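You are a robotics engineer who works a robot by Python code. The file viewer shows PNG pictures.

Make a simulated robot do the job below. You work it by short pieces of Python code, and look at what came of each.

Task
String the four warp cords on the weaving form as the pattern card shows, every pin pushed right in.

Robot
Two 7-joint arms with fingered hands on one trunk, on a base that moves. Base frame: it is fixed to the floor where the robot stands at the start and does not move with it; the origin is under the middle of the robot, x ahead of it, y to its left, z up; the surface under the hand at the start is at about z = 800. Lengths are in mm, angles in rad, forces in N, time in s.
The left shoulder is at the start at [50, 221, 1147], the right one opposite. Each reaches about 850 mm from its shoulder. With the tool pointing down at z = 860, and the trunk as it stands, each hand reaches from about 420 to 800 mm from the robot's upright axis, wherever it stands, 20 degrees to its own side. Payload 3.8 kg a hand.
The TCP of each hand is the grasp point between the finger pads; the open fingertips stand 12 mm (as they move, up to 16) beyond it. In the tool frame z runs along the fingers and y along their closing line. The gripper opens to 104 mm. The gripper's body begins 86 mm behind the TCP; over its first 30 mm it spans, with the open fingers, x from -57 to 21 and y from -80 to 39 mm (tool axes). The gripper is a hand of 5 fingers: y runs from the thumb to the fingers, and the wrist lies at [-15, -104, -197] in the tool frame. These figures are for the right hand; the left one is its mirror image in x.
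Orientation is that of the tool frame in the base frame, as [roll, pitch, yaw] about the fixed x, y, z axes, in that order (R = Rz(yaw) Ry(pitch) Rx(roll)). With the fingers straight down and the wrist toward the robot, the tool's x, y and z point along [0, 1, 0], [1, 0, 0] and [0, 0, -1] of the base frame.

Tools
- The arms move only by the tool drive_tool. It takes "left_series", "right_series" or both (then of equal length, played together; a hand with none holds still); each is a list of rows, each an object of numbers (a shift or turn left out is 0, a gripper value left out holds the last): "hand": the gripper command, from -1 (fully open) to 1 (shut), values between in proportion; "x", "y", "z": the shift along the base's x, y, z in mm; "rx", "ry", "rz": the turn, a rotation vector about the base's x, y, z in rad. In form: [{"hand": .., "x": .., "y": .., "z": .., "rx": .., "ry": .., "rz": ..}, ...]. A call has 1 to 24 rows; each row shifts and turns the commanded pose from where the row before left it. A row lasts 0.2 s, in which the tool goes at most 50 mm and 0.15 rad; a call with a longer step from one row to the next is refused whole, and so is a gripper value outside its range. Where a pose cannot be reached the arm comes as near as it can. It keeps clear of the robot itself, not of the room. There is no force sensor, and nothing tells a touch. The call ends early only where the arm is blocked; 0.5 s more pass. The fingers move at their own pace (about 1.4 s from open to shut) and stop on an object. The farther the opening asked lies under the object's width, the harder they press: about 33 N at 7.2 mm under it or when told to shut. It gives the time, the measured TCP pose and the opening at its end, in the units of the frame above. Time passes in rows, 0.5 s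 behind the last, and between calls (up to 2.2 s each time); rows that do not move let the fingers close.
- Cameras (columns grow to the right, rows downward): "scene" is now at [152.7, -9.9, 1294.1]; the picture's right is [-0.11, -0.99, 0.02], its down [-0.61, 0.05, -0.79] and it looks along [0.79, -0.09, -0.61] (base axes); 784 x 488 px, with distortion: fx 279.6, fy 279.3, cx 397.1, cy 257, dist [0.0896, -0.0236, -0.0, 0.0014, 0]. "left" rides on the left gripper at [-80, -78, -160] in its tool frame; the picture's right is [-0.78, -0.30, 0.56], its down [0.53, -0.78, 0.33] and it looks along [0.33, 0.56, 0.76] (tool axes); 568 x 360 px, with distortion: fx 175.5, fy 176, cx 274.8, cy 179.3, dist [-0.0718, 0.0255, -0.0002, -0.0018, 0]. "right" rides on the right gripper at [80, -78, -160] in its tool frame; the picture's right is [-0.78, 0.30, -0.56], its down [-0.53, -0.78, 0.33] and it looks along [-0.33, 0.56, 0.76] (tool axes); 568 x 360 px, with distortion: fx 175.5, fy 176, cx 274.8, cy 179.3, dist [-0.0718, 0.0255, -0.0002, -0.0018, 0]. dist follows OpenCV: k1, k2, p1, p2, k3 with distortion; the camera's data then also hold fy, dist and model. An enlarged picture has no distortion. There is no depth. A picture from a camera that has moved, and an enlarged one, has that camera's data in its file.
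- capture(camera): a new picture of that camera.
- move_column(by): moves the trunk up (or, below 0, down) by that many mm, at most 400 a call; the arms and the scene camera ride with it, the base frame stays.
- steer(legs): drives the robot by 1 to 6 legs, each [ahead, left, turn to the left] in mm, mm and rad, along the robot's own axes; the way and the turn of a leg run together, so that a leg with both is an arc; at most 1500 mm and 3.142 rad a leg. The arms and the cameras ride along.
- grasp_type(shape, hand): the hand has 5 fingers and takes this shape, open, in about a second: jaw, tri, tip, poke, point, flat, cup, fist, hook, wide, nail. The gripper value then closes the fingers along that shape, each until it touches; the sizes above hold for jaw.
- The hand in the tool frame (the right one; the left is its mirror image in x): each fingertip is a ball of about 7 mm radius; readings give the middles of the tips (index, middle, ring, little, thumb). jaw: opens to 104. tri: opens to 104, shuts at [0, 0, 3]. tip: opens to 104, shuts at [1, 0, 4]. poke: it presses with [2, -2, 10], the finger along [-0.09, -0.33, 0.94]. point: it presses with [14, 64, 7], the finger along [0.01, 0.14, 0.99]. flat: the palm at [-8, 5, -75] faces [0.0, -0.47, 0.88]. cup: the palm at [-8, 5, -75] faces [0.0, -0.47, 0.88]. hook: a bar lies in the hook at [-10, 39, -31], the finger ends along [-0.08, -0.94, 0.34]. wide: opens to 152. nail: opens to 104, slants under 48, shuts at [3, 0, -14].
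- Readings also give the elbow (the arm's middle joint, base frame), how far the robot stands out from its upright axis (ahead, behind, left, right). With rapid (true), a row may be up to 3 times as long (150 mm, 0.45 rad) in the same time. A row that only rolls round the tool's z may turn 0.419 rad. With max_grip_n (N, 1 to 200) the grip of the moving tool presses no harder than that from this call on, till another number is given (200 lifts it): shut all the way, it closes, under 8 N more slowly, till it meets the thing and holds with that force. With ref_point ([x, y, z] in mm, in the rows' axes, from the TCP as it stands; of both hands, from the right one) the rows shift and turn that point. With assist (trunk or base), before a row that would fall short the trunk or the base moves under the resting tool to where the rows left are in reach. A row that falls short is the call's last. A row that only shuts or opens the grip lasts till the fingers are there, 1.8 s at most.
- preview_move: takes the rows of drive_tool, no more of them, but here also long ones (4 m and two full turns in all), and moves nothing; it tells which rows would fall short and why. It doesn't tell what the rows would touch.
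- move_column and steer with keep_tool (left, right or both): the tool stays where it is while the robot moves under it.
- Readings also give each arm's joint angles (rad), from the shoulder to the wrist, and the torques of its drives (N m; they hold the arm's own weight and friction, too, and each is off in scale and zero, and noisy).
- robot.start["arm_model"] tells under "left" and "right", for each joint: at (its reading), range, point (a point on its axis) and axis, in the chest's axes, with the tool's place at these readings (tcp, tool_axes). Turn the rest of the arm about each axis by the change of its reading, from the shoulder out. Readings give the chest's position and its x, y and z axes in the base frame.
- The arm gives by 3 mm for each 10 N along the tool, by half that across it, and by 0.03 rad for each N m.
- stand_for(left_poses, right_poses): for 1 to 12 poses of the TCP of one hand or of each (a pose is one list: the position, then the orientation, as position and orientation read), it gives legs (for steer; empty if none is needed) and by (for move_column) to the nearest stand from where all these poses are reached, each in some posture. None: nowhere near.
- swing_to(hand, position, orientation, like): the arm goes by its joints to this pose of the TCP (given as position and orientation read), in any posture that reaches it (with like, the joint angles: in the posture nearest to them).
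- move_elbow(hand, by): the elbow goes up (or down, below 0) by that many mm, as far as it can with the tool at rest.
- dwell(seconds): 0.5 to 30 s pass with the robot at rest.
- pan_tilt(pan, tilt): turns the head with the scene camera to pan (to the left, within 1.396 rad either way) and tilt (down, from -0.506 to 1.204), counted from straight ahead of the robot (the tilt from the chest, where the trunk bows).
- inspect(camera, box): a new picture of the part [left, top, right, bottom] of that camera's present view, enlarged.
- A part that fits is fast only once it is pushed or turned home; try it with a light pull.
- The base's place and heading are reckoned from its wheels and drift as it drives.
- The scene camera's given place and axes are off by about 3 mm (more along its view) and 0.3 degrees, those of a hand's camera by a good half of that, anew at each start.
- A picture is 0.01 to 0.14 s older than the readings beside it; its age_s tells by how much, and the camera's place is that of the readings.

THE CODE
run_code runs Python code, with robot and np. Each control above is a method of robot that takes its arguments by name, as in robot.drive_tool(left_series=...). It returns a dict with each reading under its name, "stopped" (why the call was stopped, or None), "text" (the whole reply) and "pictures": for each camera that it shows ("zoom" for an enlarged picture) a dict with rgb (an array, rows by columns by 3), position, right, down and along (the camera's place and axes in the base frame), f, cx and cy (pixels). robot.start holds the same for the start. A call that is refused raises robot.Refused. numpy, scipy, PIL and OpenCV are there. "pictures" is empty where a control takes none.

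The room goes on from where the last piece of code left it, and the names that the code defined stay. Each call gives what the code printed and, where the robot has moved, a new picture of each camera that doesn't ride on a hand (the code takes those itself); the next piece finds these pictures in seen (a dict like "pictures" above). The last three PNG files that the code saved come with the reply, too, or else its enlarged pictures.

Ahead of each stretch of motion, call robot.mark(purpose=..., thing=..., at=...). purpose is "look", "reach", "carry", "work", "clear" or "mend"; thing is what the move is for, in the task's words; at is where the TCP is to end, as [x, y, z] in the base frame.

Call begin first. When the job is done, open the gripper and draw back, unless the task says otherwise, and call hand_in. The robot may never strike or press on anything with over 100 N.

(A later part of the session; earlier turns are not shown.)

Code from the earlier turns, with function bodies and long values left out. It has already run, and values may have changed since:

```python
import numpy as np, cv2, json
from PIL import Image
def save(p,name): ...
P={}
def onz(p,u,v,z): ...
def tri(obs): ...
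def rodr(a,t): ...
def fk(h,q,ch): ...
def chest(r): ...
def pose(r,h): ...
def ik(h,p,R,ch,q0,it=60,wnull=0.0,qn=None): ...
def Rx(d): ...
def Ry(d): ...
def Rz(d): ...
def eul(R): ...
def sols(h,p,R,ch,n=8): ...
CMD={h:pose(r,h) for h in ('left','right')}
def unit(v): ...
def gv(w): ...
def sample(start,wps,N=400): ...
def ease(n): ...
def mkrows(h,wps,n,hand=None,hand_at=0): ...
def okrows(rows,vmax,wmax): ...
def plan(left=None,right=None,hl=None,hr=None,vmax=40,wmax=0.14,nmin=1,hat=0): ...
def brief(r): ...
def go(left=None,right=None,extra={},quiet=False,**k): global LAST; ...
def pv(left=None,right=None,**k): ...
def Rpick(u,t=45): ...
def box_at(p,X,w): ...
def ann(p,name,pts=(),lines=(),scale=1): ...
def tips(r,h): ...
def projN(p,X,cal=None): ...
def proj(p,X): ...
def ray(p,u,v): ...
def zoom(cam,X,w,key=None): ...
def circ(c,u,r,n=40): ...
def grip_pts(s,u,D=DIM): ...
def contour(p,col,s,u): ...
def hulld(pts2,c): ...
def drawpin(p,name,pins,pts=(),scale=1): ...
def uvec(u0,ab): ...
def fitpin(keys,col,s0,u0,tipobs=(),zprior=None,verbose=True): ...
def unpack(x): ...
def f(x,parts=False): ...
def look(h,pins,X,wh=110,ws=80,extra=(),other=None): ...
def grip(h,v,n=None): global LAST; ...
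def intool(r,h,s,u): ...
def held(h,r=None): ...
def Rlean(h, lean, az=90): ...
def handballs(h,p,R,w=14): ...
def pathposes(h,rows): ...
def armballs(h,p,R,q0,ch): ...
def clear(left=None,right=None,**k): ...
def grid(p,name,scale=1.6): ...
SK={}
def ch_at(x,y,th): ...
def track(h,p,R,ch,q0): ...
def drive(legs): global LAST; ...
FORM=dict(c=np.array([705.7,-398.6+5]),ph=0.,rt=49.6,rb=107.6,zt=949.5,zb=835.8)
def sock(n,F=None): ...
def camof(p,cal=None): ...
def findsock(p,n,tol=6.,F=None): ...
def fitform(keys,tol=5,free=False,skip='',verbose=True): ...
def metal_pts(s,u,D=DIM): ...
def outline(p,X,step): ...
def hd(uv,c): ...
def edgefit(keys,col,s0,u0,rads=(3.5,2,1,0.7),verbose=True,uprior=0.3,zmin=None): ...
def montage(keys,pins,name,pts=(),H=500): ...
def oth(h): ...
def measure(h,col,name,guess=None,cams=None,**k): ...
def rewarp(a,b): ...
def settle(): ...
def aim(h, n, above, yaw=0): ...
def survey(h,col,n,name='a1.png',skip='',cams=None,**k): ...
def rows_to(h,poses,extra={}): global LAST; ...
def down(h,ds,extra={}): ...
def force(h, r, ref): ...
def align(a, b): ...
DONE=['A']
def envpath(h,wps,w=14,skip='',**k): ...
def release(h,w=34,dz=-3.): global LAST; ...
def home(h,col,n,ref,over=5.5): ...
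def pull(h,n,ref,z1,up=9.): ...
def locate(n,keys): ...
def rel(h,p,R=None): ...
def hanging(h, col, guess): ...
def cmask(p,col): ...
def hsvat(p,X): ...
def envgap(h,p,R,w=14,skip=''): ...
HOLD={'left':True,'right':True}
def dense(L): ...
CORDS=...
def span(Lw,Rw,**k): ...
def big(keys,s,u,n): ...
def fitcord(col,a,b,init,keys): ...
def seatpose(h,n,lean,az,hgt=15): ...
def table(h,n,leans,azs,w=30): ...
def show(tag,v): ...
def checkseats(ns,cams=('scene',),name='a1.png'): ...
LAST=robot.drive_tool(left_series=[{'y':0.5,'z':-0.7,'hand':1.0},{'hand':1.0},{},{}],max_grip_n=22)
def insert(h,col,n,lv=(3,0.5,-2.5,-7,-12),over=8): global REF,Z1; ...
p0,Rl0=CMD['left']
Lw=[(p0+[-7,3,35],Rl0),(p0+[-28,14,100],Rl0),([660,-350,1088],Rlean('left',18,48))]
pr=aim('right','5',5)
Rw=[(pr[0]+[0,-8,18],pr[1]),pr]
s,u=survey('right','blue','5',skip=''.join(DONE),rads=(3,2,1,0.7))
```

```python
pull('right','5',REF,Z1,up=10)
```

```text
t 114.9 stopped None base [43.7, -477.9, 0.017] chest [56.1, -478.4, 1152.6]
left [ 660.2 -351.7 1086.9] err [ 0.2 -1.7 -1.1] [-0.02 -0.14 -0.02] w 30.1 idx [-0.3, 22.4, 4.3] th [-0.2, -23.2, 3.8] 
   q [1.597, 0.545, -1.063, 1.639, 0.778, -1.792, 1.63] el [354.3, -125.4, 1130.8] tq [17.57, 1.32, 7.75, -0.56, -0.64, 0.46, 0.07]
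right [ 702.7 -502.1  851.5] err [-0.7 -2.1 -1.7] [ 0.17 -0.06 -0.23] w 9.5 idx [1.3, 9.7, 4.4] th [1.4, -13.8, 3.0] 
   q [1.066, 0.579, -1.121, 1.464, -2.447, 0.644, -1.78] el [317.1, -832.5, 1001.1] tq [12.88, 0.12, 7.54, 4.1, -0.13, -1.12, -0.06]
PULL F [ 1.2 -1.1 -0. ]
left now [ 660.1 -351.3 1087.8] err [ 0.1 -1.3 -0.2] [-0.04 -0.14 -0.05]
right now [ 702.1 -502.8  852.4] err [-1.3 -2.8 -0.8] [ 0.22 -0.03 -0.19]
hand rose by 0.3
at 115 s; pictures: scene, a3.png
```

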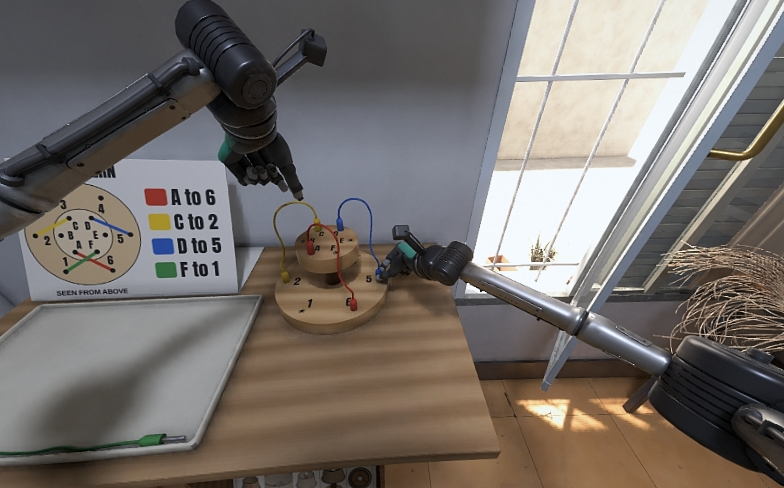

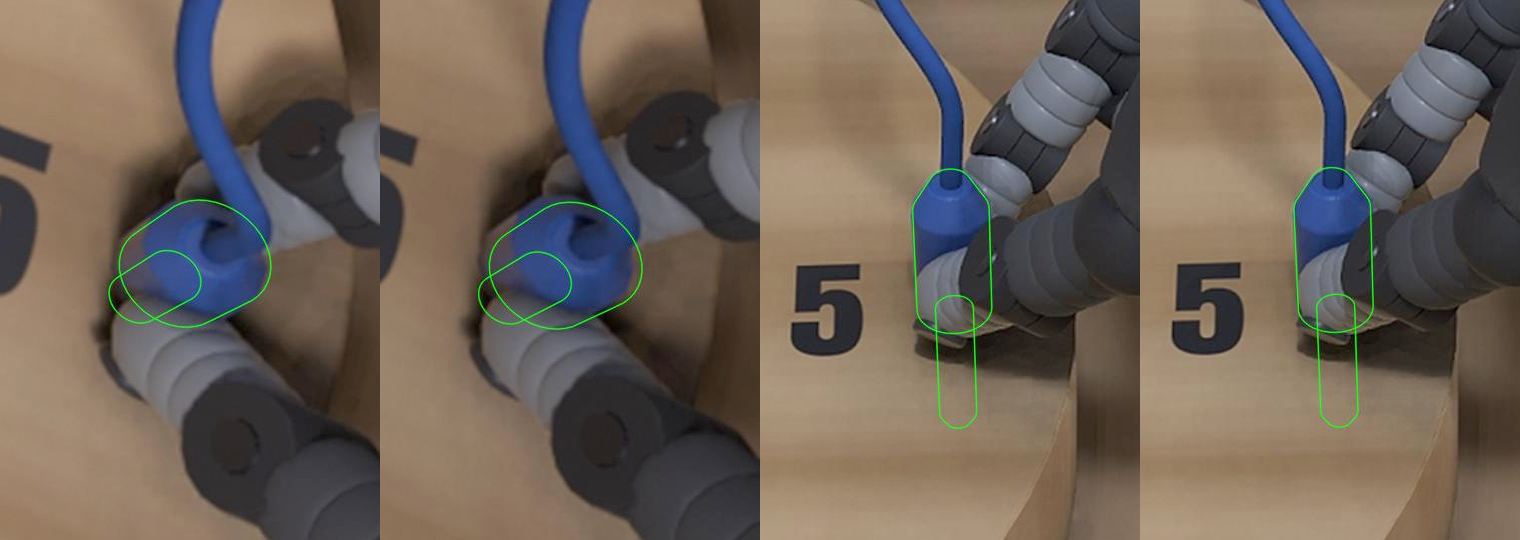

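```python
z0=pose(LAST,'right')[0][2]
r=down('right',[-2.5]);F=force('right',r,REF);settle();print('PULL',F,'rose',pose(LAST,'right')[0][2]-z0)
if F[2]<-2:
    DONE.append('5');HOLD['right']=False
    robot.mark(purpose='clear',thing='blue cord pin in socket 5',at=[690,-535,875])
    release('right',dz=-2.5)
    p0,Rr0=CMD['right'];r=go(right=[(p0+[-8,-32,20],Rr0)],vmax=20)
    checkseats('AC26D5',('scene','left'))
```

```text
t 115.6 stopped None base [43.7, -477.9, 0.017] chest [56.6, -478.5, 1152.7]
left [ 660.7 -351.9 1086.6] err [ 0.7 -1.9 -1.4] [-0.02 -0.14 -0.02] w 30.1 idx [-0.3, 22.4, 4.3] th [-0.2, -23.2, 3.8] 
   q [1.595, 0.545, -1.063, 1.639, 0.778, -1.792, 1.63] el [354.3, -125.4, 1130.8] tq [17.6, 1.41, 7.59, -0.51, -0.65, 0.45, 0.05]
right [ 701.8 -500.7  852.3] err [-1.6 -0.7 -3.4] [0.2  0.15 0.02] w 10.9 idx [1.6, 9.8, 3.5] th [-0.1, -13.3, 3.6] 
   q [1.07, 0.579, -1.121, 1.466, -2.443, 0.649, -1.78] el [315.2, -834.4, 999.7] tq [15.27, -0.31, 9.4, 4.7, -0.14, -2.09, -0.01]
left now [ 660.7 -351.7 1087.9] err [ 0.7 -1.7 -0.1] [ 0.08 -0.05 -0.04]
right now [ 703.5 -500.7  852.6] err [ 0.1 -0.7 -3.1] [ 0.25  0.18 -0.16]
PULL [-1.2 -2.7 -3.2] rose 0.19000000000005457
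released, width 30.6 None
t 117.7 stopped None base [43.7, -477.9, 0.017] chest [56.3, -477.9, 1152.7]
left [ 660.5 -351.2 1086.4] err [ 0.5 -1.2 -1.6] [-0.1  -0.05 -0.  ] w 30.1 idx [-0.3, 22.4, 4.3] th [-0.2, -23.2, 3.8] 
   q [1.595, 0.545, -1.063, 1.639, 0.778, -1.791, 1.63] el [354.3, -125.4, 1130.8] tq [17.79, 1.24, 7.64, -0.66, -0.63, 0.48, 0.11]
right [ 694.4 -533.3  872.4] err [-1.  -1.3 -0.8] [ 0.28 -0.08 -0.06] w 34.9 idx [0.2, 23.4, 3.3] th [-0.2, -25.1, 2.2] 
   q [1.075, 0.689, -1.103, 1.557, -2.367, 0.658, -1.813] el [304.0, -860.1, 1011.8] tq [12.64, 3.07, 8.1, 3.29, -0.11, -1.1, -0.13]
at 118 s; pictures: scene, a1.png
```

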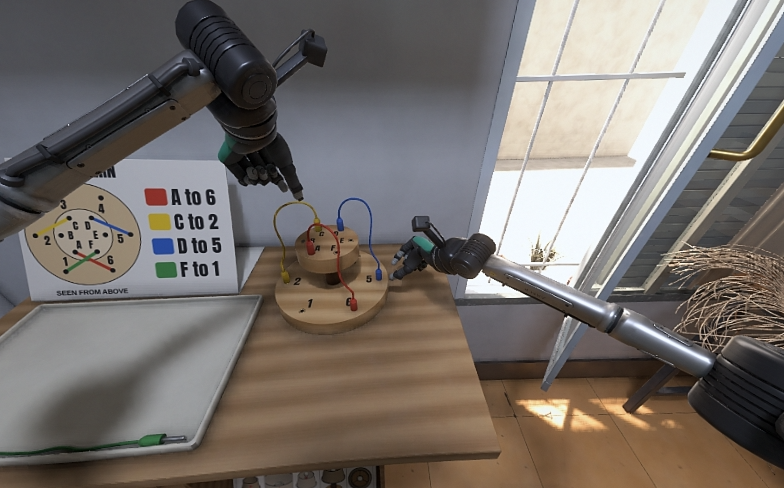

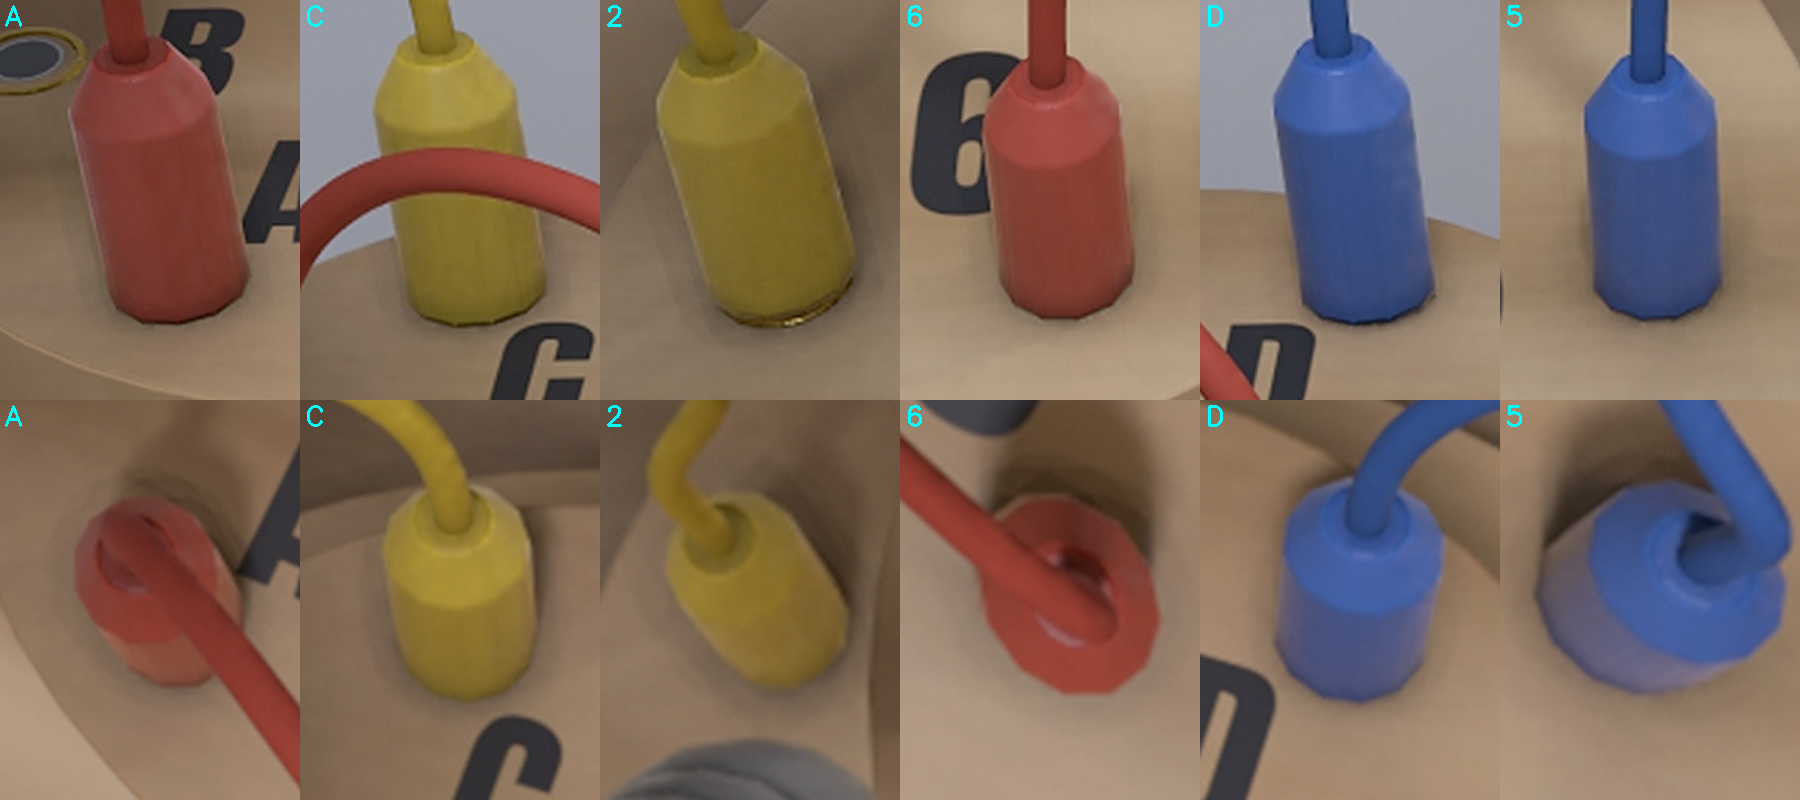

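```python
settle()
zoom('scene',[690,-400,900],210,'fs');zoom('left',[700,-390,920],200,'fl');zoom('right',[690,-420,920],260,'fr')
obs=fitform(['fs','fl','fr'],tol=4,skip=''.join(DONE))
zoom('scene',[700,-400,950],220,'cs');zoom('left',[690,-400,980],330,'cl')
for k in ('cs','cl'):P[k]['fix']=P['f'+k[1]]['fix']
Lb=fitcord('blue','D','5',[sock('D')+[0,0,30],sock('D')+[-2,-8,58],sock('D')+[-12,-35,75],sock('D')+[-25,-65,50],sock('5')+[8,8,100],sock('5')+[2,2,55],sock('5')+[0,0,30]],['cs','cl'])
Lr=CORDS['red']+np.r_[FORM['c'],0];Ly=CORDS['yellow']+np.r_[FORM['c'],0]
ann(P['cs'],'a1.png',lines=[Lr,Ly,Lb],scale=1.3);ann(P['cl'],'a2.png',lines=[Lr,Ly,Lb],scale=1.5)
table('right','F',(12,18,25),(40,50,60,90,110,120,130,140),w=24)
table('left','2',(30,40),(60,75,90),w=30)
```

```text
left now [ 661.2 -352.4 1086.9] err [ 1.2 -2.4 -1.1] [-0.02 -0.13 -0.03]
right now [ 694.9 -534.1  872.7] err [-0.5 -2.1 -0.4] [ 0.28 -0.09 -0.17]
{'c': array([ 708.409, -389.93 ]), 'ph': np.float64(2.577), 'rt': np.float64(49.907), 'rb': np.float64(107.688), 'zt': np.float64(949.136), 'zb': np.float64(835.859)}
  fs [-0.1  0.1  0.2 -0.2 -0.1 -0.1] [('B', 0.07), ('E', 0.1), ('1', 0.09)]
  fl [ 0.2  0.  -0.  -0.9 -0.7 -0.1] [('B', 0.13), ('E', 0.04), ('F', 0.03), ('1', 0.08), ('4', 0.13)]
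  fr [-0.2 -0.2 -0.4 -1.   0.4  0.6] [('E', 0.1), ('F', 0.12), ('4', 0.19)]
blue len 256.0 
 [[751.0, -417.0, 979.0], [751.0, -423.0, 1009.0], [750.0, -441.0, 1023.0], [747.0, -463.0, 1024.0], [743.0, -477.0, 1015.0], [738.0, -484.0, 999.0], [735.0, -485.0, 980.0], [733.0, -485.0, 962.0], [725.0, -481.0, 943.0], [715.0, -480.0, 925.0], [706.0, -486.0, 909.0], [704.0, -495.0, 885.0]]
right F
   12 40 {'A': (19, 6), 'red': (3, 8)}
   12 50 {'red': (2, 8)}
   12 60 {'red': (1, 8)}
   12 90 {'red': (-10, 7)}
   12 110 {'red': (-2, 7)}
   12 120 {'red': (3, 6)}
   12 130 {'red': (8, 6), 'blue': (17, 18)}
   12 140 {'A': (17, 1), 'red': (13, 6), 'blue': (13, 18)}
   18 40 {'A': (21, 6), 'red': (5, 8)}
   18 50 {'red': (3, 8)}
   18 60 {'red': (0, 8)}
   18 90 {'red': (-10, 7)}
   18 110 {'red': (0, 6)}
   18 120 {'red': (4, 6), 'blue': (19, 18)}
   18 130 {'red': (9, 6), 'blue': (16, 18)}
   18 140 {'A': (18, 1), 'red': (14, 6), 'blue': (11, 18)}
   25 40 {'red': (5, 10)}
   25 50 {'red': (4, 8)}
   25 60 {'red': (0, 7)}
   25 90 {'red': (-8, 7)}
   25 110 {'red': (1, 6), 'blue': (18, 18)}
   25 120 {'red': (6, 6), 'blue': (15, 18)}
   25 130 {'red': (11, 6), 'blue': (7, 21)}
   25 140 {'A': (20, 1), 'red': (16, 6), 'blue': (0, 21)}
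left 2
   30 60 {'2': (8, 5), 'yellow': (18, 0)}
   30 75 {'2': (8, 5), 'yellow': (18, 0)}
   30 90 {'2': (8, 0), 'yellow': (18, 0)}
   40 60 {'2': (8, 0), 'yellow': (18, 0)}
   40 75 {'2': (8, 0), 'yellow': (18, 0)}
   40 90 {'2': (8, 0), 'yellow': (18, 0)}
at 118 s; pictures: a1.png, a2.png
```

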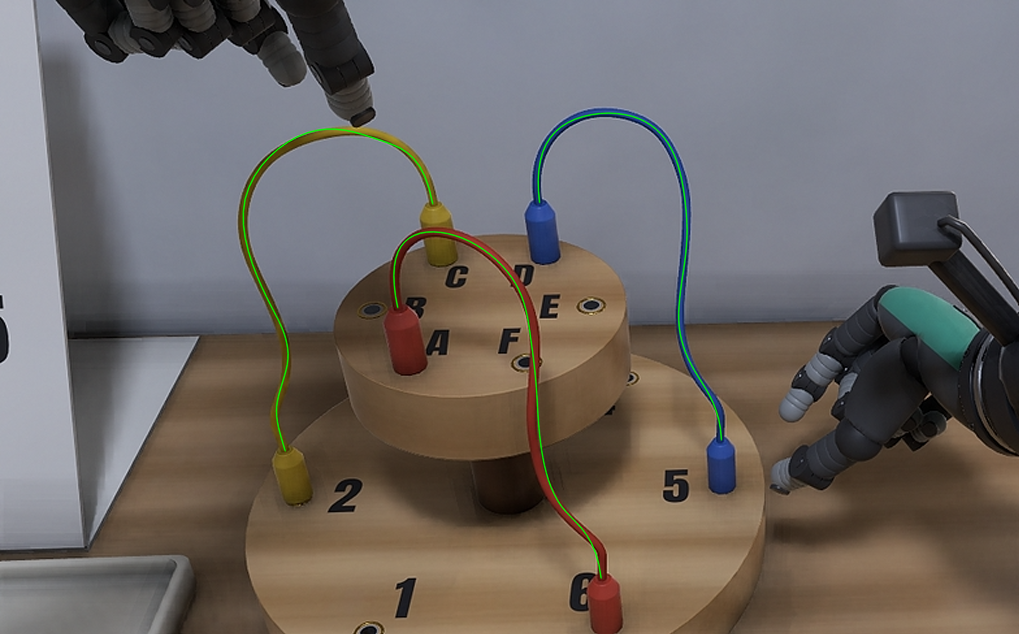

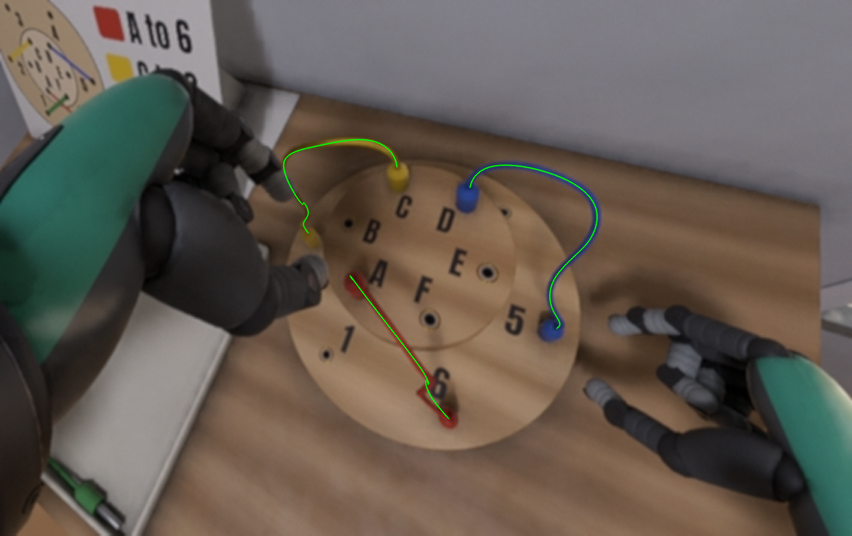

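```python
R2=Rlean('left',32,80);g2=sock('2')+[0,0,18];tp=g2-R2@[0,-0.5,3.6]
t=rel('left',tp,R2)
Lw=[([660,-255,1050],Rlean('left',24,65)),(t[0]+[-12,50,40],R2),(t[0]+[-5,26,8],R2),t]
RW=Rlean('right',20,92)
Rw=[([640,-562,900],Rlean('right',38,82)),([520,-505,925],Rlean('right',28,88)),([480,-372,920],RW)]
envpath('right',Rw,34,vmax=32);envpath('left',Lw,30,vmax=32);clear(left=Lw,right=Rw,vmax=32);pv(left=Lw,right=Rw,vmax=32)
```

```text
right room gaps {'top': (84, 5), 'base': (38, 5), 'A': (126, 2), '6': (91, 6), 'C': (180, 0), '2': (211, 1), 'D': (135, 1), '5': (31, 0), 'red': (87, 2), 'yellow': (197, 1), 'blue': (36, 0)}
left room gaps {'top': (54, 7), 'base': (12, 0), 'A': (85, 26), '6': (157, 6), 'C': (110, 3), '2': (8, 0), 'D': (144, 0), '5': (200, 5), 'red': (59, 5), 'yellow': (15, 0), 'blue': (135, 0), 'card': (29, 18)}
arm gap [182, 215, 243, 256, 259, 256, 254, 253, 252, 249, 243, 212, 169, 141, 129]
15 rows: every row is in reach
left fingertips at the last pose, as now bent (base frame): [[732.0, -278.0, 854.0], [701.0, -249.0, 892.0], [695.0, -232.0, 891.0], [692.0, -219.0, 891.0], [688.0, -286.0, 855.0]]
right fingertips at the last pose, as now bent (base frame): [[503.0, -371.0, 916.0], [476.0, -398.0, 962.0], [473.0, -416.0, 963.0], [473.0, -430.0, 965.0], [454.0, -373.0, 917.0]]
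at 118 s; pictures: scene
```

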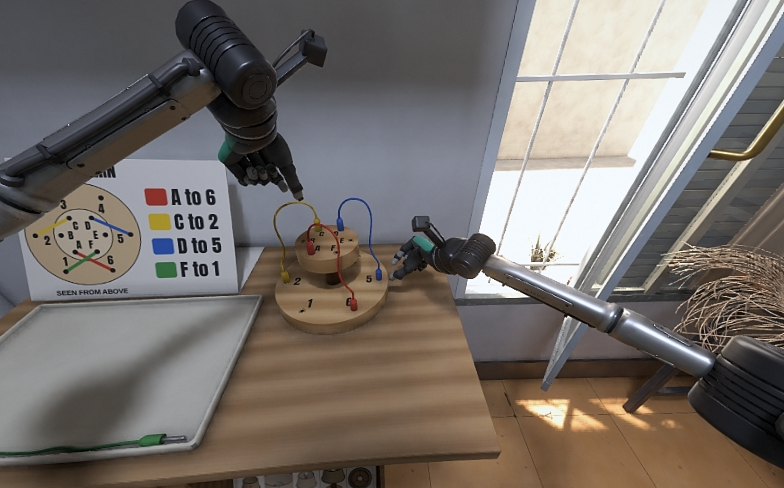

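```python
R2=Rlean('left',32,74);tp=g2-R2@[0,-0.5,3.6];t=rel('left',tp,R2)
Lw=[([660,-262,1045],Rlean('left',24,62)),(t[0]+[-16,44,40],R2),(t[0]+[-7,24,8],R2),t]
envpath('left',Lw,30,vmax=30)
robot.mark(purpose='mend',thing='yellow cord pin in socket 2, standing 1 mm proud',at=tp.round().tolist())
r=go(left=Lw,vmax=30);settle()
zoom('scene',[690,-370,900],210,'fs');zoom('left',[700,-350,900],300,'fl')
obs=fitform(['fs','fl'],tol=4,skip=''.join(DONE))
PIN2=(sock('2')+[0,0,1.1],np.array([0,0,-1.]));look('left',[PIN2],g2);print(tips(LAST,'left'),sock('2'))
```

```text
left room gaps {'top': (50, 8), 'base': (12, 0), 'A': (78, 26), '6': (154, 6), 'C': (113, 3), '2': (8, 5), 'D': (143, 0), '5': (198, 5), 'red': (57, 5), 'yellow': (16, 0), 'blue': (134, 0), 'card': (38, 18)}
t 121.0 stopped None base [43.7, -477.9, 0.017] chest [56.2, -478.2, 1152.5]
left [ 709.4 -280.2  857.1] err [-2.2 -2.2 -0.9] [ 0.01  0.29 -0.23] w 30.1 idx [-0.3, 22.4, 4.3] th [-0.2, -23.2, 3.8] 
   q [1.059, 0.805, -0.991, 1.45, 0.96, -0.778, 1.038] el [277.4, -61.7, 1026.1] tq [17.03, 5.64, 8.31, 1.38, -0.11, 1.05, 0.07]
right [ 694.2 -533.4  872.3] err [-1.2 -1.4 -0.9] [ 0.28 -0.08 -0.06] w 34.9 idx [0.2, 23.4, 3.3] th [-0.2, -25.1, 2.2] 
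   q [1.075, 0.689, -1.103, 1.557, -2.365, 0.658, -1.813] el [304.0, -860.1, 1011.8] tq [12.49, 2.69, 8.36, 3.24, -0.19, -1.05, -0.07]
left now [ 709.9 -280.6  858.5] err [-1.7 -2.6  0.4] [ 0.02  0.17 -0.06]
right now [ 694.7 -534.2  872.6] err [-0.6 -2.2 -0.6] [ 0.27 -0.08 -0.16]
{'c': array([ 708.049, -389.966]), 'ph': np.float64(2.579), 'rt': np.float64(49.906), 'rb': np.float64(107.688), 'zt': np.float64(949.212), 'zb': np.float64(835.934)}
  fs [ 0.   0.2  0.  -0.3  0.1 -0.7] [('B', 0.16), ('E', 0.07), ('1', 0.07)]
  fl [-0.   0.1  0.3 -0.   0.5  0.1] [('B', 0.07), ('3', 0.08)]
[array([ 732.144, -276.884,  854.927]), array([ 688.202, -289.068,  855.425])] [ 712.258 -282.361  835.934]
at 121 s; pictures: scene, a1.png, a2.png
```

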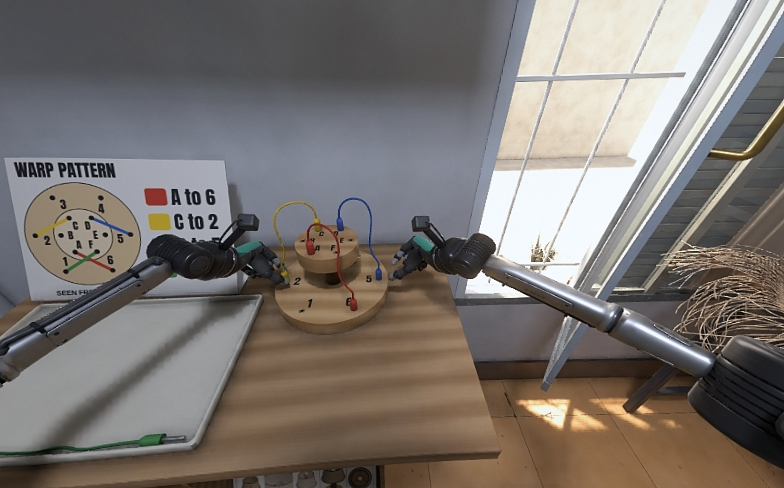

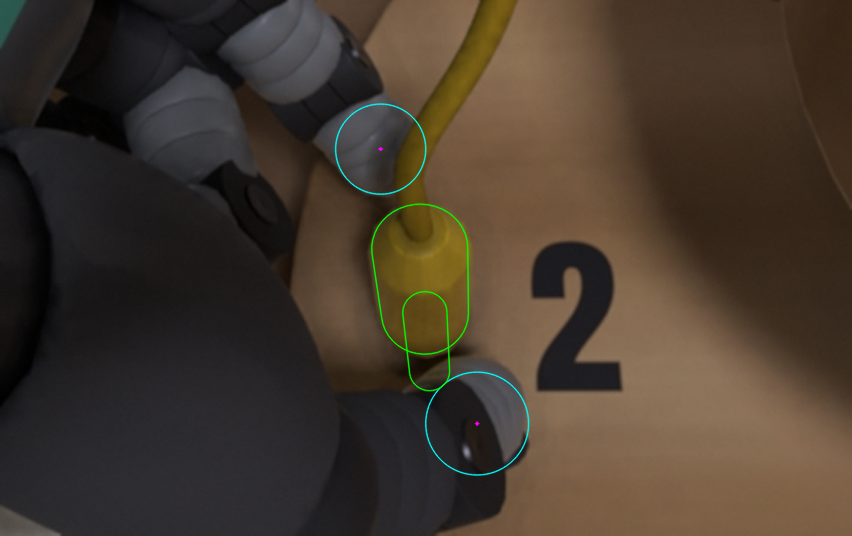

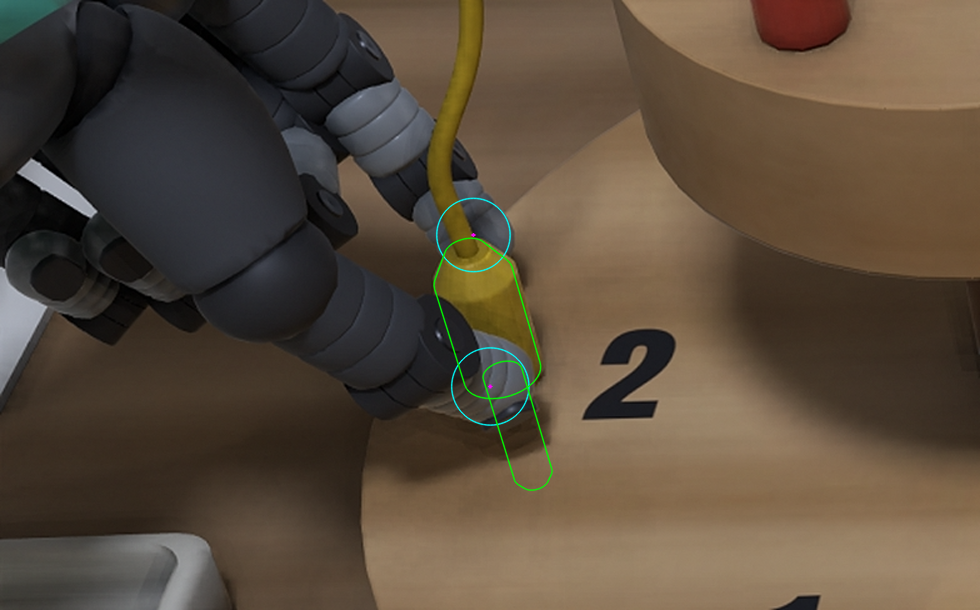

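```python
checkseats('2',('scene','left'),'a1.png')
d=np.array([1.2,0.7,-1.5])
LAST=robot.drive_tool(left_series=[{'x':d[0],'y':d[1],'z':d[2],'hand':1.0},{'hand':1.0},{},{}],max_grip_n=22);CMD['left']=(CMD['left'][0]+d,CMD['left'][1]);brief(LAST)
REF=LAST['left_joint torques']
r=down('left',[3.5,7,9.5]);print('PRESS',force('left',r,REF));settle();Z1=pose(LAST,'left')[0][2]
checkseats('2',('scene','left'),'a2.png')
Image.fromarray(np.hstack([np.array(Image.open(n)) for n in ('a1.png','a2.png')])).save('a3.png')
```

```text
t 122.2 stopped None base [43.7, -477.9, 0.017] chest [56.0, -478.2, 1152.5]
left [ 710.5 -280.1  855.4] err [-2.3 -2.8 -1.1] [ 0.01  0.29 -0.23] w 8.9 idx [-0.7, 10.4, 4.0] th [-0.4, -14.9, 2.6] 
   q [1.061, 0.799, -0.991, 1.442, 0.963, -0.775, 1.03] el [277.5, -63.1, 1026.2] tq [16.51, 4.46, 7.87, 1.72, -0.16, 1.08, 0.07]
right [ 694.1 -533.5  872.3] err [-1.3 -1.5 -0.9] [ 0.28 -0.08 -0.06] w 34.9 idx [0.2, 23.4, 3.3] th [-0.2, -25.1, 2.2] 
   q [1.075, 0.689, -1.103, 1.557, -2.365, 0.658, -1.813] el [304.0, -860.1, 1011.8] tq [12.5, 2.95, 8.47, 3.48, -0.25, -0.97, -0.07]
t 123.4 stopped None base [43.7, -477.9, 0.017] chest [56.0, -478.5, 1152.3]
left [ 712. -278.  854.] err [-0.8 -0.7  7. ] [-0.27 -0.21 -0.15] w 7.5 idx [-0.1, 9.2, 4.2] th [-0.1, -13.5, 1.9] 
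   q [1.052, 0.794, -0.99, 1.428, 0.962, -0.757, 1.025] el [277.8, -63.6, 1023.0] tq [10.7, 5.46, 4.06, 0.25, -0.31, -0.33, -0.14]
right [ 693.2 -532.3  873.9] err [-2.2 -0.3  0.7] [ 0.28 -0.08 -0.06] w 34.9 idx [0.2, 23.4, 3.3] th [-0.2, -25.1, 2.2] 
   q [1.075, 0.689, -1.103, 1.557, -2.365, 0.656, -1.813] el [304.0, -860.1, 1011.8] tq [12.55, 2.26, 8.6, 3.39, -0.16, -0.99, -0.05]
PRESS [ 1.3 -0.7  7.9]
left now [ 713.5 -279.   853.4] err [ 0.7 -1.8  6.4] [-0.16 -0.31 -0.02]
right now [ 692.2 -534.4  873.5] err [-3.2 -2.4  0.3] [ 0.33 -0.1  -0.15]
at 123 s; pictures: scene, a1.png, a2.png, a3.png
```

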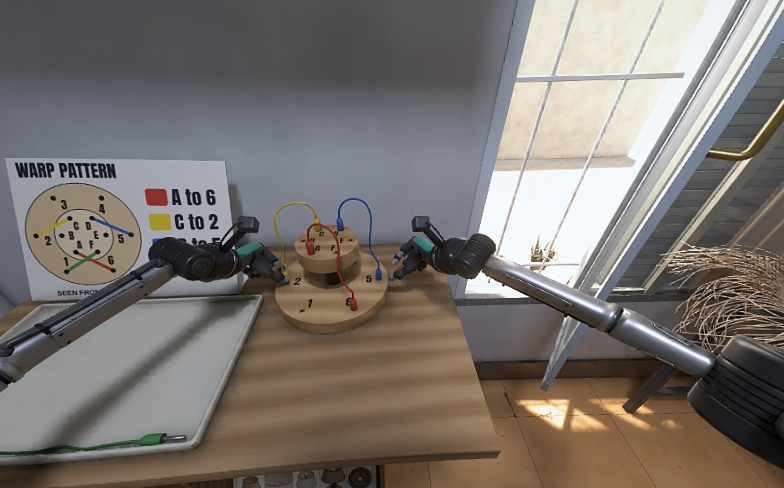

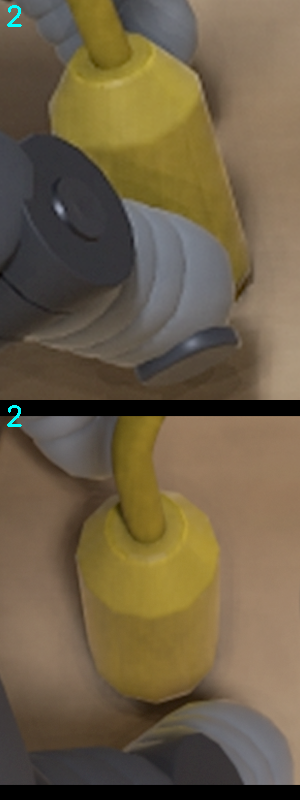

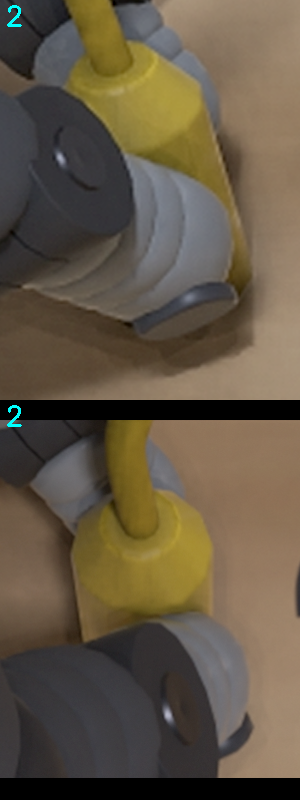

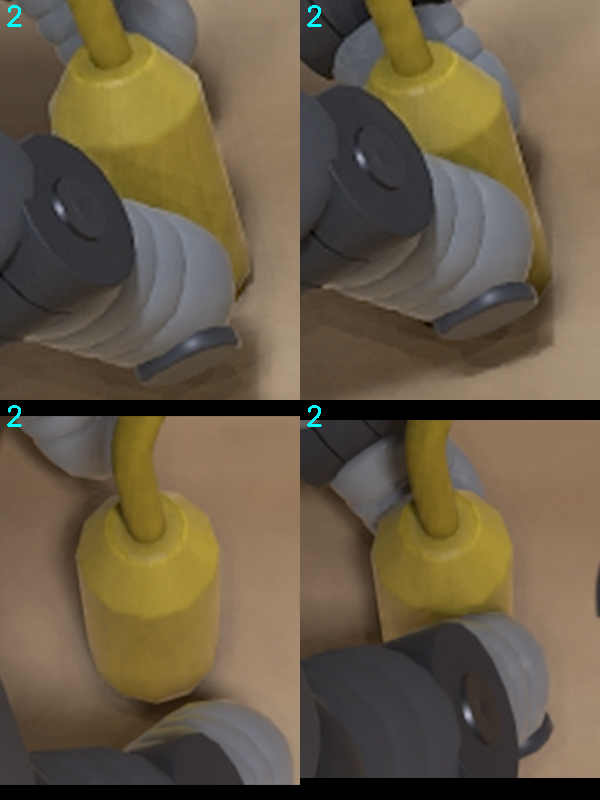

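```python
r=down('left',[3.5]);print('PRESS',force('left',r,REF));settle();Z1=pose(LAST,'left')[0][2]
r=down('left',[-6,-12.5]);print('PULL',force('left',r,REF));settle();print('rose',pose(LAST,'left')[0][2]-Z1)
robot.mark(purpose='clear',thing='yellow cord pin in socket 2',at=[700,-250,875])
release('left',w=30,dz=-1.5)
p0,Rl0=CMD['left'];r=go(left=[(p0+[-11,28,20],Rl0)],vmax=20)
checkseats('AC26D5',('scene',))
```

```text
t 123.9 stopped None base [43.7, -477.9, 0.017] chest [55.7, -478.9, 1151.3]
left [ 711.8 -277.9  853.6] err [-1.  -0.6 10.1] [-0.38 -0.44 -0.15] w 7.5 idx [-0.1, 9.2, 4.2] th [-1.1, -14.3, 2.1] 
   q [1.049, 0.794, -0.988, 1.426, 0.96, -0.75, 1.023] el [276.6, -63.6, 1023.8] tq [8.08, 4.77, 2.02, -1.37, -0.27, -0.92, -0.31]
right [ 693.2 -533.3  873.6] err [-2.2 -1.3  0.4] [ 0.27 -0.16 -0.02] w 34.9 idx [0.2, 23.4, 3.3] th [-0.2, -25.1, 2.2] 
   q [1.075, 0.689, -1.103, 1.557, -2.365, 0.656, -1.813] el [304.0, -860.1, 1011.8] tq [12.58, 2.46, 8.39, 3.23, -0.22, -1.07, -0.1]
PRESS [-0.4  0.  13.3]
left now [ 712.3 -278.4  853.2] err [-0.5 -1.2  9.7] [-0.31 -0.6  -0.04]
right now [ 692.6 -535.1  873.7] err [-2.8 -3.1  0.5] [ 0.33 -0.16 -0.07]
t 124.6 stopped None base [43.8, -477.9, 0.017] chest [58.4, -478.4, 1152.5]
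left [ 713.1 -278.7  854.4] err [ 0.3 -1.4 -1.6] [ 0.03  0.19 -0.23] w 7.3 idx [-0.1, 9.2, 4.2] th [0.0, -14.5, 2.3] 
   q [1.054, 0.798, -0.986, 1.438, 0.96, -0.773, 1.026] el [275.7, -61.7, 1024.4] tq [16.87, 5.27, 8.23, 1.78, -0.21, 0.83, 0.03]
right [ 694.6 -533.   870.6] err [-0.8 -1.  -2.6] [ 0.28 -0.08 -0.06] w 34.9 idx [0.2, 23.4, 3.3] th [-0.2, -25.1, 2.2] 
   q [1.077, 0.689, -1.103, 1.559, -2.365, 0.658, -1.813] el [304.4, -862.9, 1010.5] tq [13.31, 3.44, 8.55, 3.59, -0.18, -0.9, -0.05]
PULL [ 2.6 -1.6 -1.6]
left now [ 712.4 -278.4  855.1] err [-0.3 -1.2 -1. ] [ 0.08  0.1  -0.08]
right now [ 695.4 -533.9  872. ] err [ 0.  -1.8 -1.2] [ 0.31  0.02 -0.13]
rose 1.8600000000000136
released, width 33.1 None
t 127.1 stopped None base [43.7, -477.9, 0.017] chest [58.4, -477.8, 1150.4]
left [ 699.5 -252.8  873. ] err [-2.3 -3.5 -1.5] [ 0.1   0.16 -0.14] w 33.1 idx [0.0, 23.5, 3.8] th [0.0, -22.5, 3.2] 
   q [1.072, 0.894, -0.988, 1.503, 1.033, -0.78, 1.007] el [263.0, -42.5, 1036.2] tq [16.09, 5.05, 8.49, 1.15, -0.03, 1.0, -0.02]
right [ 693.9 -533.2  873.1] err [-1.5 -1.2 -0.1] [ 0.28 -0.08 -0.06] w 34.9 idx [0.2, 23.4, 3.3] th [-0.2, -25.1, 2.2] 
   q [1.077, 0.691, -1.103, 1.562, -2.367, 0.661, -1.812] el [303.1, -861.3, 1013.4] tq [12.17, 2.87, 8.6, 3.24, -0.23, -0.95, -0.06]
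at 127 s; pictures: scene, a1.png
```

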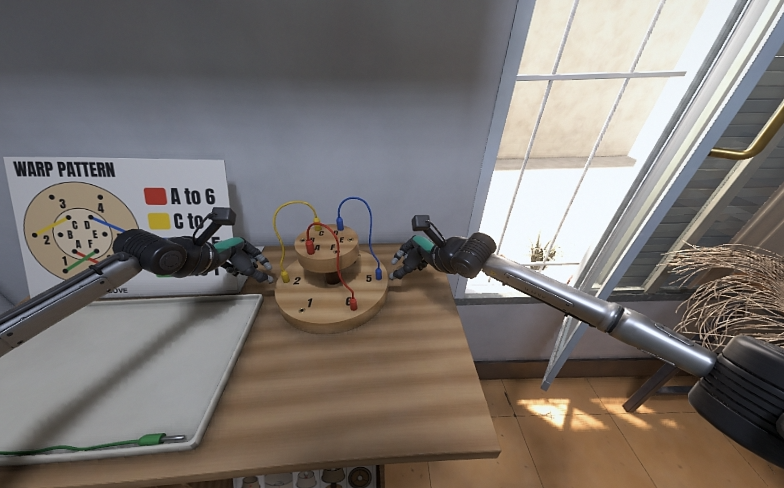

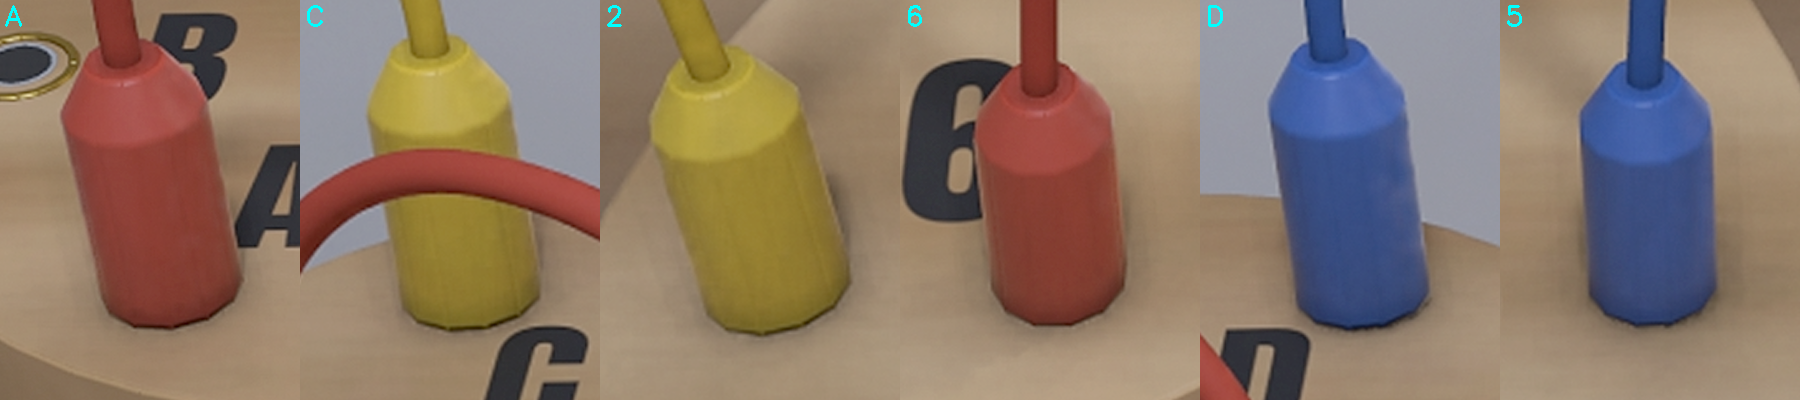

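```python
print('corner',tri([(P['z2'],134,305),(P['rz1'],492,108)]))
sg,ug=edgefit(['zgl','b3'],'green',[426.3,134.5,815.7],[0.048,1,0],rads=(2,1,0.7))
for k,n in (('zgl','a1.png'),('b3','a2.png')):
    L=[np.array([[x+ (y-120)*0.033,y,z] for y in (90,175)],float) for x,z in ((408,821.5),(413,821.5),(413,809))]
    ann(P[k],n,lines=L,scale=1.6 if k=='zgl' else 2.2)
```

```text
corner (array([ 691.508, -237.982,  818.016]), [1.0, 1.0])
edge green sh [426.5 135.  815.1] u [0.058 0.998 0.038] tip [428.2 164.  816.2] n [('s', 0, 76), ('s', 1, 69), ('l', 0, 125), ('l', 1, 89)] res 0.17
at 127 s; pictures: a1.png, a2.png
```

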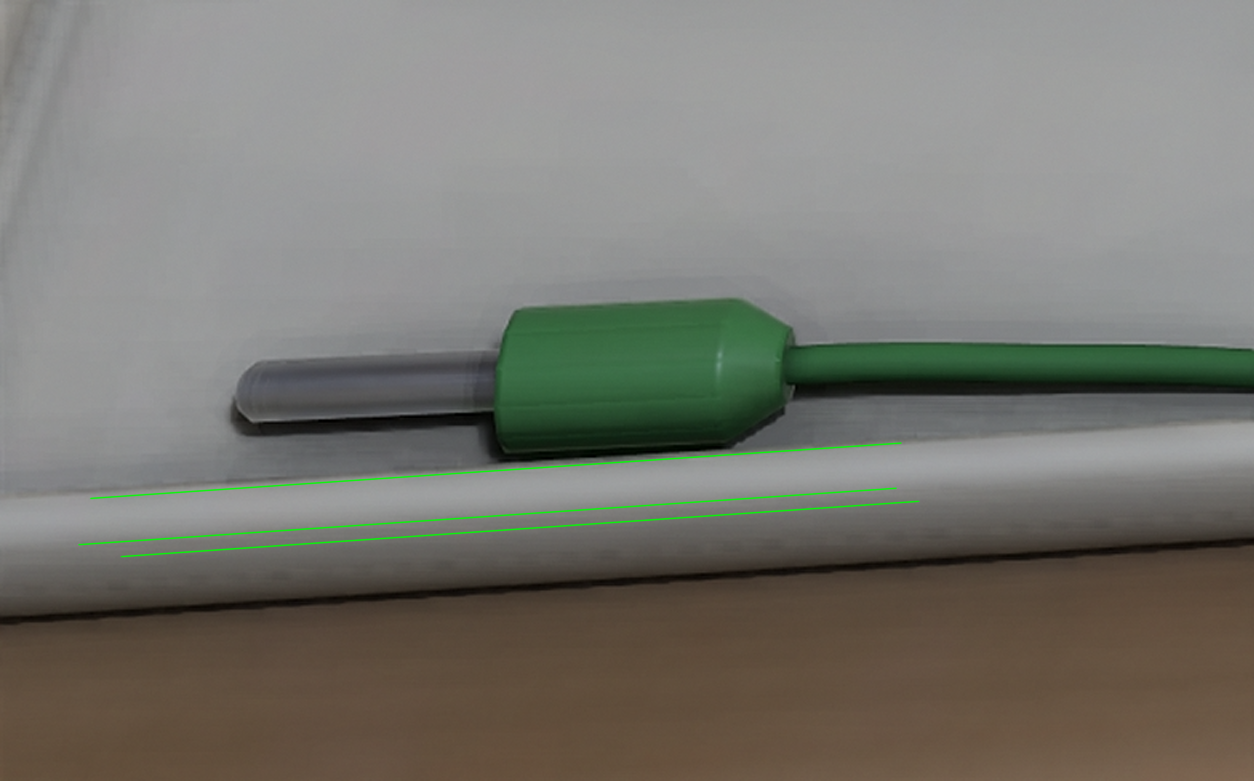

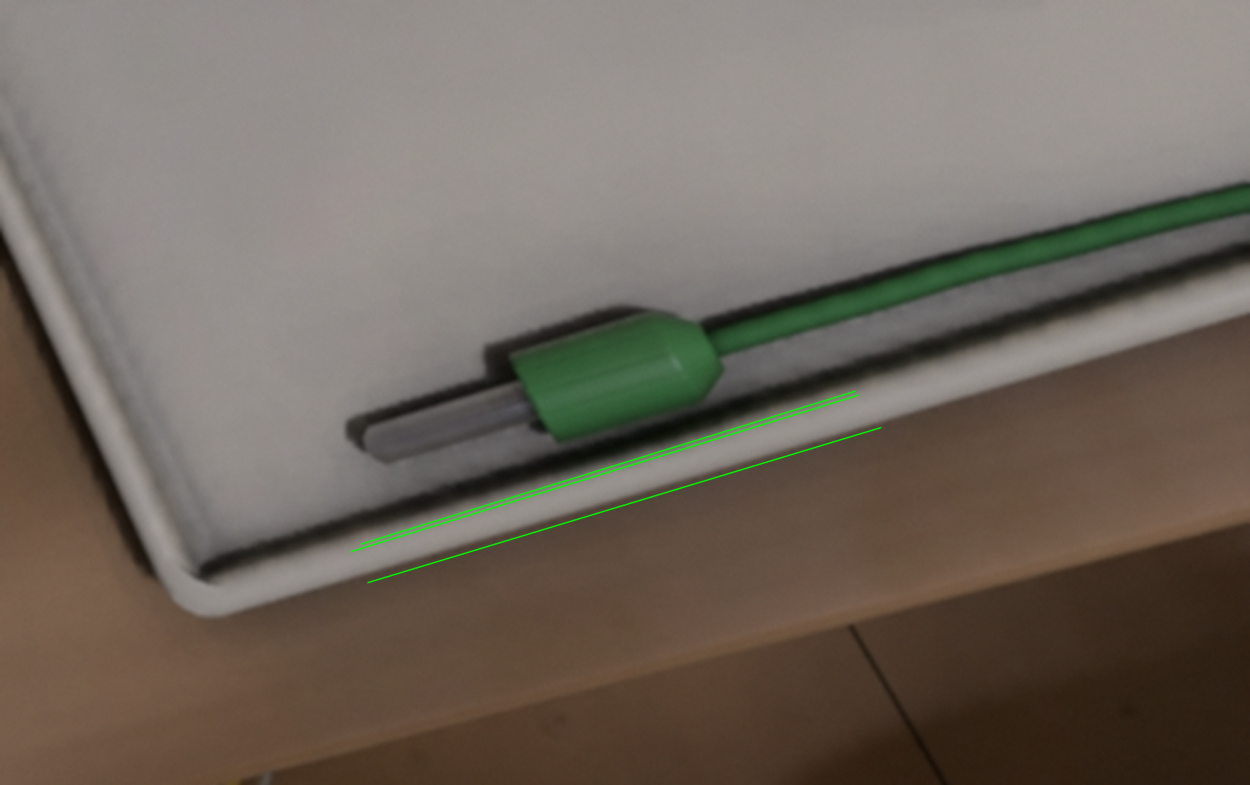

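```python
settle()
dth=np.degrees(FORM['ph']-np.arctan2(*(SK['A'][:2]-SK['D'][:2])[::-1]))
# tray things carried over from the start frame by the form's apparent shift
c0=np.array([705.7,-398.6,0]);dth=0.3+np.degrees(FORM['ph']-2.576)
sG=np.r_[FORM['c'],0]+Rz(dth)@(np.array([426.3,134.7,815.8])-c0)+[-2,1,0];uG=Rz(dth)@unit([0.05,1,0]);print(sG,uG)
def tilted(s,u,psi=19.5,off=(2.0,6.4),along=14.5):
    R=rodr(u,np.radians(psi))@Rpick(u);xx=np.array([u[1],-u[0],0])
    return s-along*u+off[0]*xx+[0,0,off[1]]-R@[0,-0.3,3.8],R
tp,RT=tilted(sG,uG);print(tp,RT[:,1])
pre=tp+[4,-4,34]
Lw=[([640,-175,925],Rlean('left',20,80)),([490,30,925],rodr(uG,0.2)@Rlean('left',-30,90)),(pre,RT)]
Rw=[([640,-562,900],Rlean('right',38,82)),([520,-505,925],Rlean('right',28,88)),([480,-372,920],RW)]
envpath('right',Rw,34);envpath('left',Lw,30);clear(left=Lw,right=Rw);pv(left=Lw,right=Rw)
pv(left=Lw+[(tp,RT),(tp+[25,0,-5],Rpick(uG))],vmax=45)
ch=chest(LAST)
q=track('left',tp,RT,ch,LAST['left_joint angles']);show('green',q)
show('lift',track('left',np.array([490,-200,1092.]),Rlean('left',43),ch,q[0]))
q=track('right',np.array([490,-258,885.]),Rlean('right',20),ch,LAST['right_joint angles']);show('hang',q)
show('F',track('right',*seatpose('right','F',20,122),ch,q[0]));p,R=seatpose('right','F',20,122);show('F+',track('right',p+[0,0,130],R,ch,q[0]))
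```

```text
left now [ 701.3 -253.3  874.6] err [-0.5 -4.   0.1] [0.2  0.03 0.01]
right now [ 694.5 -534.5  874.1] err [-0.9 -2.5  0.9] [ 0.27 -0.06 -0.2 ]
[422.32  142.043 815.8  ] [0.042 0.999 0.   ]
[424.778 124.738 824.633] [ 0.942 -0.039 -0.334]
right room gaps {'top': (86, 0), 'base': (41, 5), 'A': (125, 2), '6': (92, 6), 'C': (182, 0), '2': (210, 1), 'D': (137, 1), '5': (33, 0), 'red': (87, 2), 'yellow': (197, 2), 'blue': (37, 0)}
left room gaps {'top': (78, 6), 'base': (42, 5), 'A': (116, 8), '6': (187, 6), 'C': (138, 1), '2': (35, 0), 'D': (184, 0), '5': (239, 5), 'red': (116, 26), 'yellow': (38, 0), 'blue': (199, 1), 'card': (57, 18)}
arm gap [263, 286, 308, 320, 323, 320, 312, 303, 293, 286, 279, 273, 268, 267, 272, 266, 264]
17 rows: every row is in reach
left fingertips at the last pose, as now bent (base frame): [[448.0, 121.0, 848.0], [436.0, 90.0, 897.0], [439.0, 97.0, 914.0], [443.0, 100.0, 927.0], [405.0, 122.0, 864.0]]
right fingertips at the last pose, as now bent (base frame): [[503.0, -371.0, 915.0], [476.0, -398.0, 961.0], [474.0, -416.0, 962.0], [473.0, -429.0, 965.0], [454.0, -374.0, 916.0]]
20 rows: every row is in reach
left fingertips at the last pose, as now bent (base frame): [[472.0, 124.0, 816.0], [443.0, 94.0, 858.0], [441.0, 102.0, 875.0], [440.0, 105.0, 889.0], [426.0, 126.0, 817.0]]
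   green [ 0.9   1.72 -1.27  1.93  0.61 -0.95  0.3 ] 0 0.58 [  87.   37. 1163.]
   lift [ 1.32  1.74 -0.96  2.09  2.13 -0.85  0.51] 0 0.42 [  74.   35. 1171.]
   hang [ 1.19 -0.02 -1.36  1.65 -2.73  1.47 -1.51] 0 0.13 [ 356. -662. 1005.]
   F [ 1.4   0.28 -1.05  1.22 -1.89  1.13 -2.79] 0 0.22 [ 379. -751. 1071.]
   F+ [ 1.6   0.18 -0.9   1.11 -1.87  1.37 -2.78] 0 0.22 [ 392. -726. 1130.]
at 127 s; pictures: scene
```

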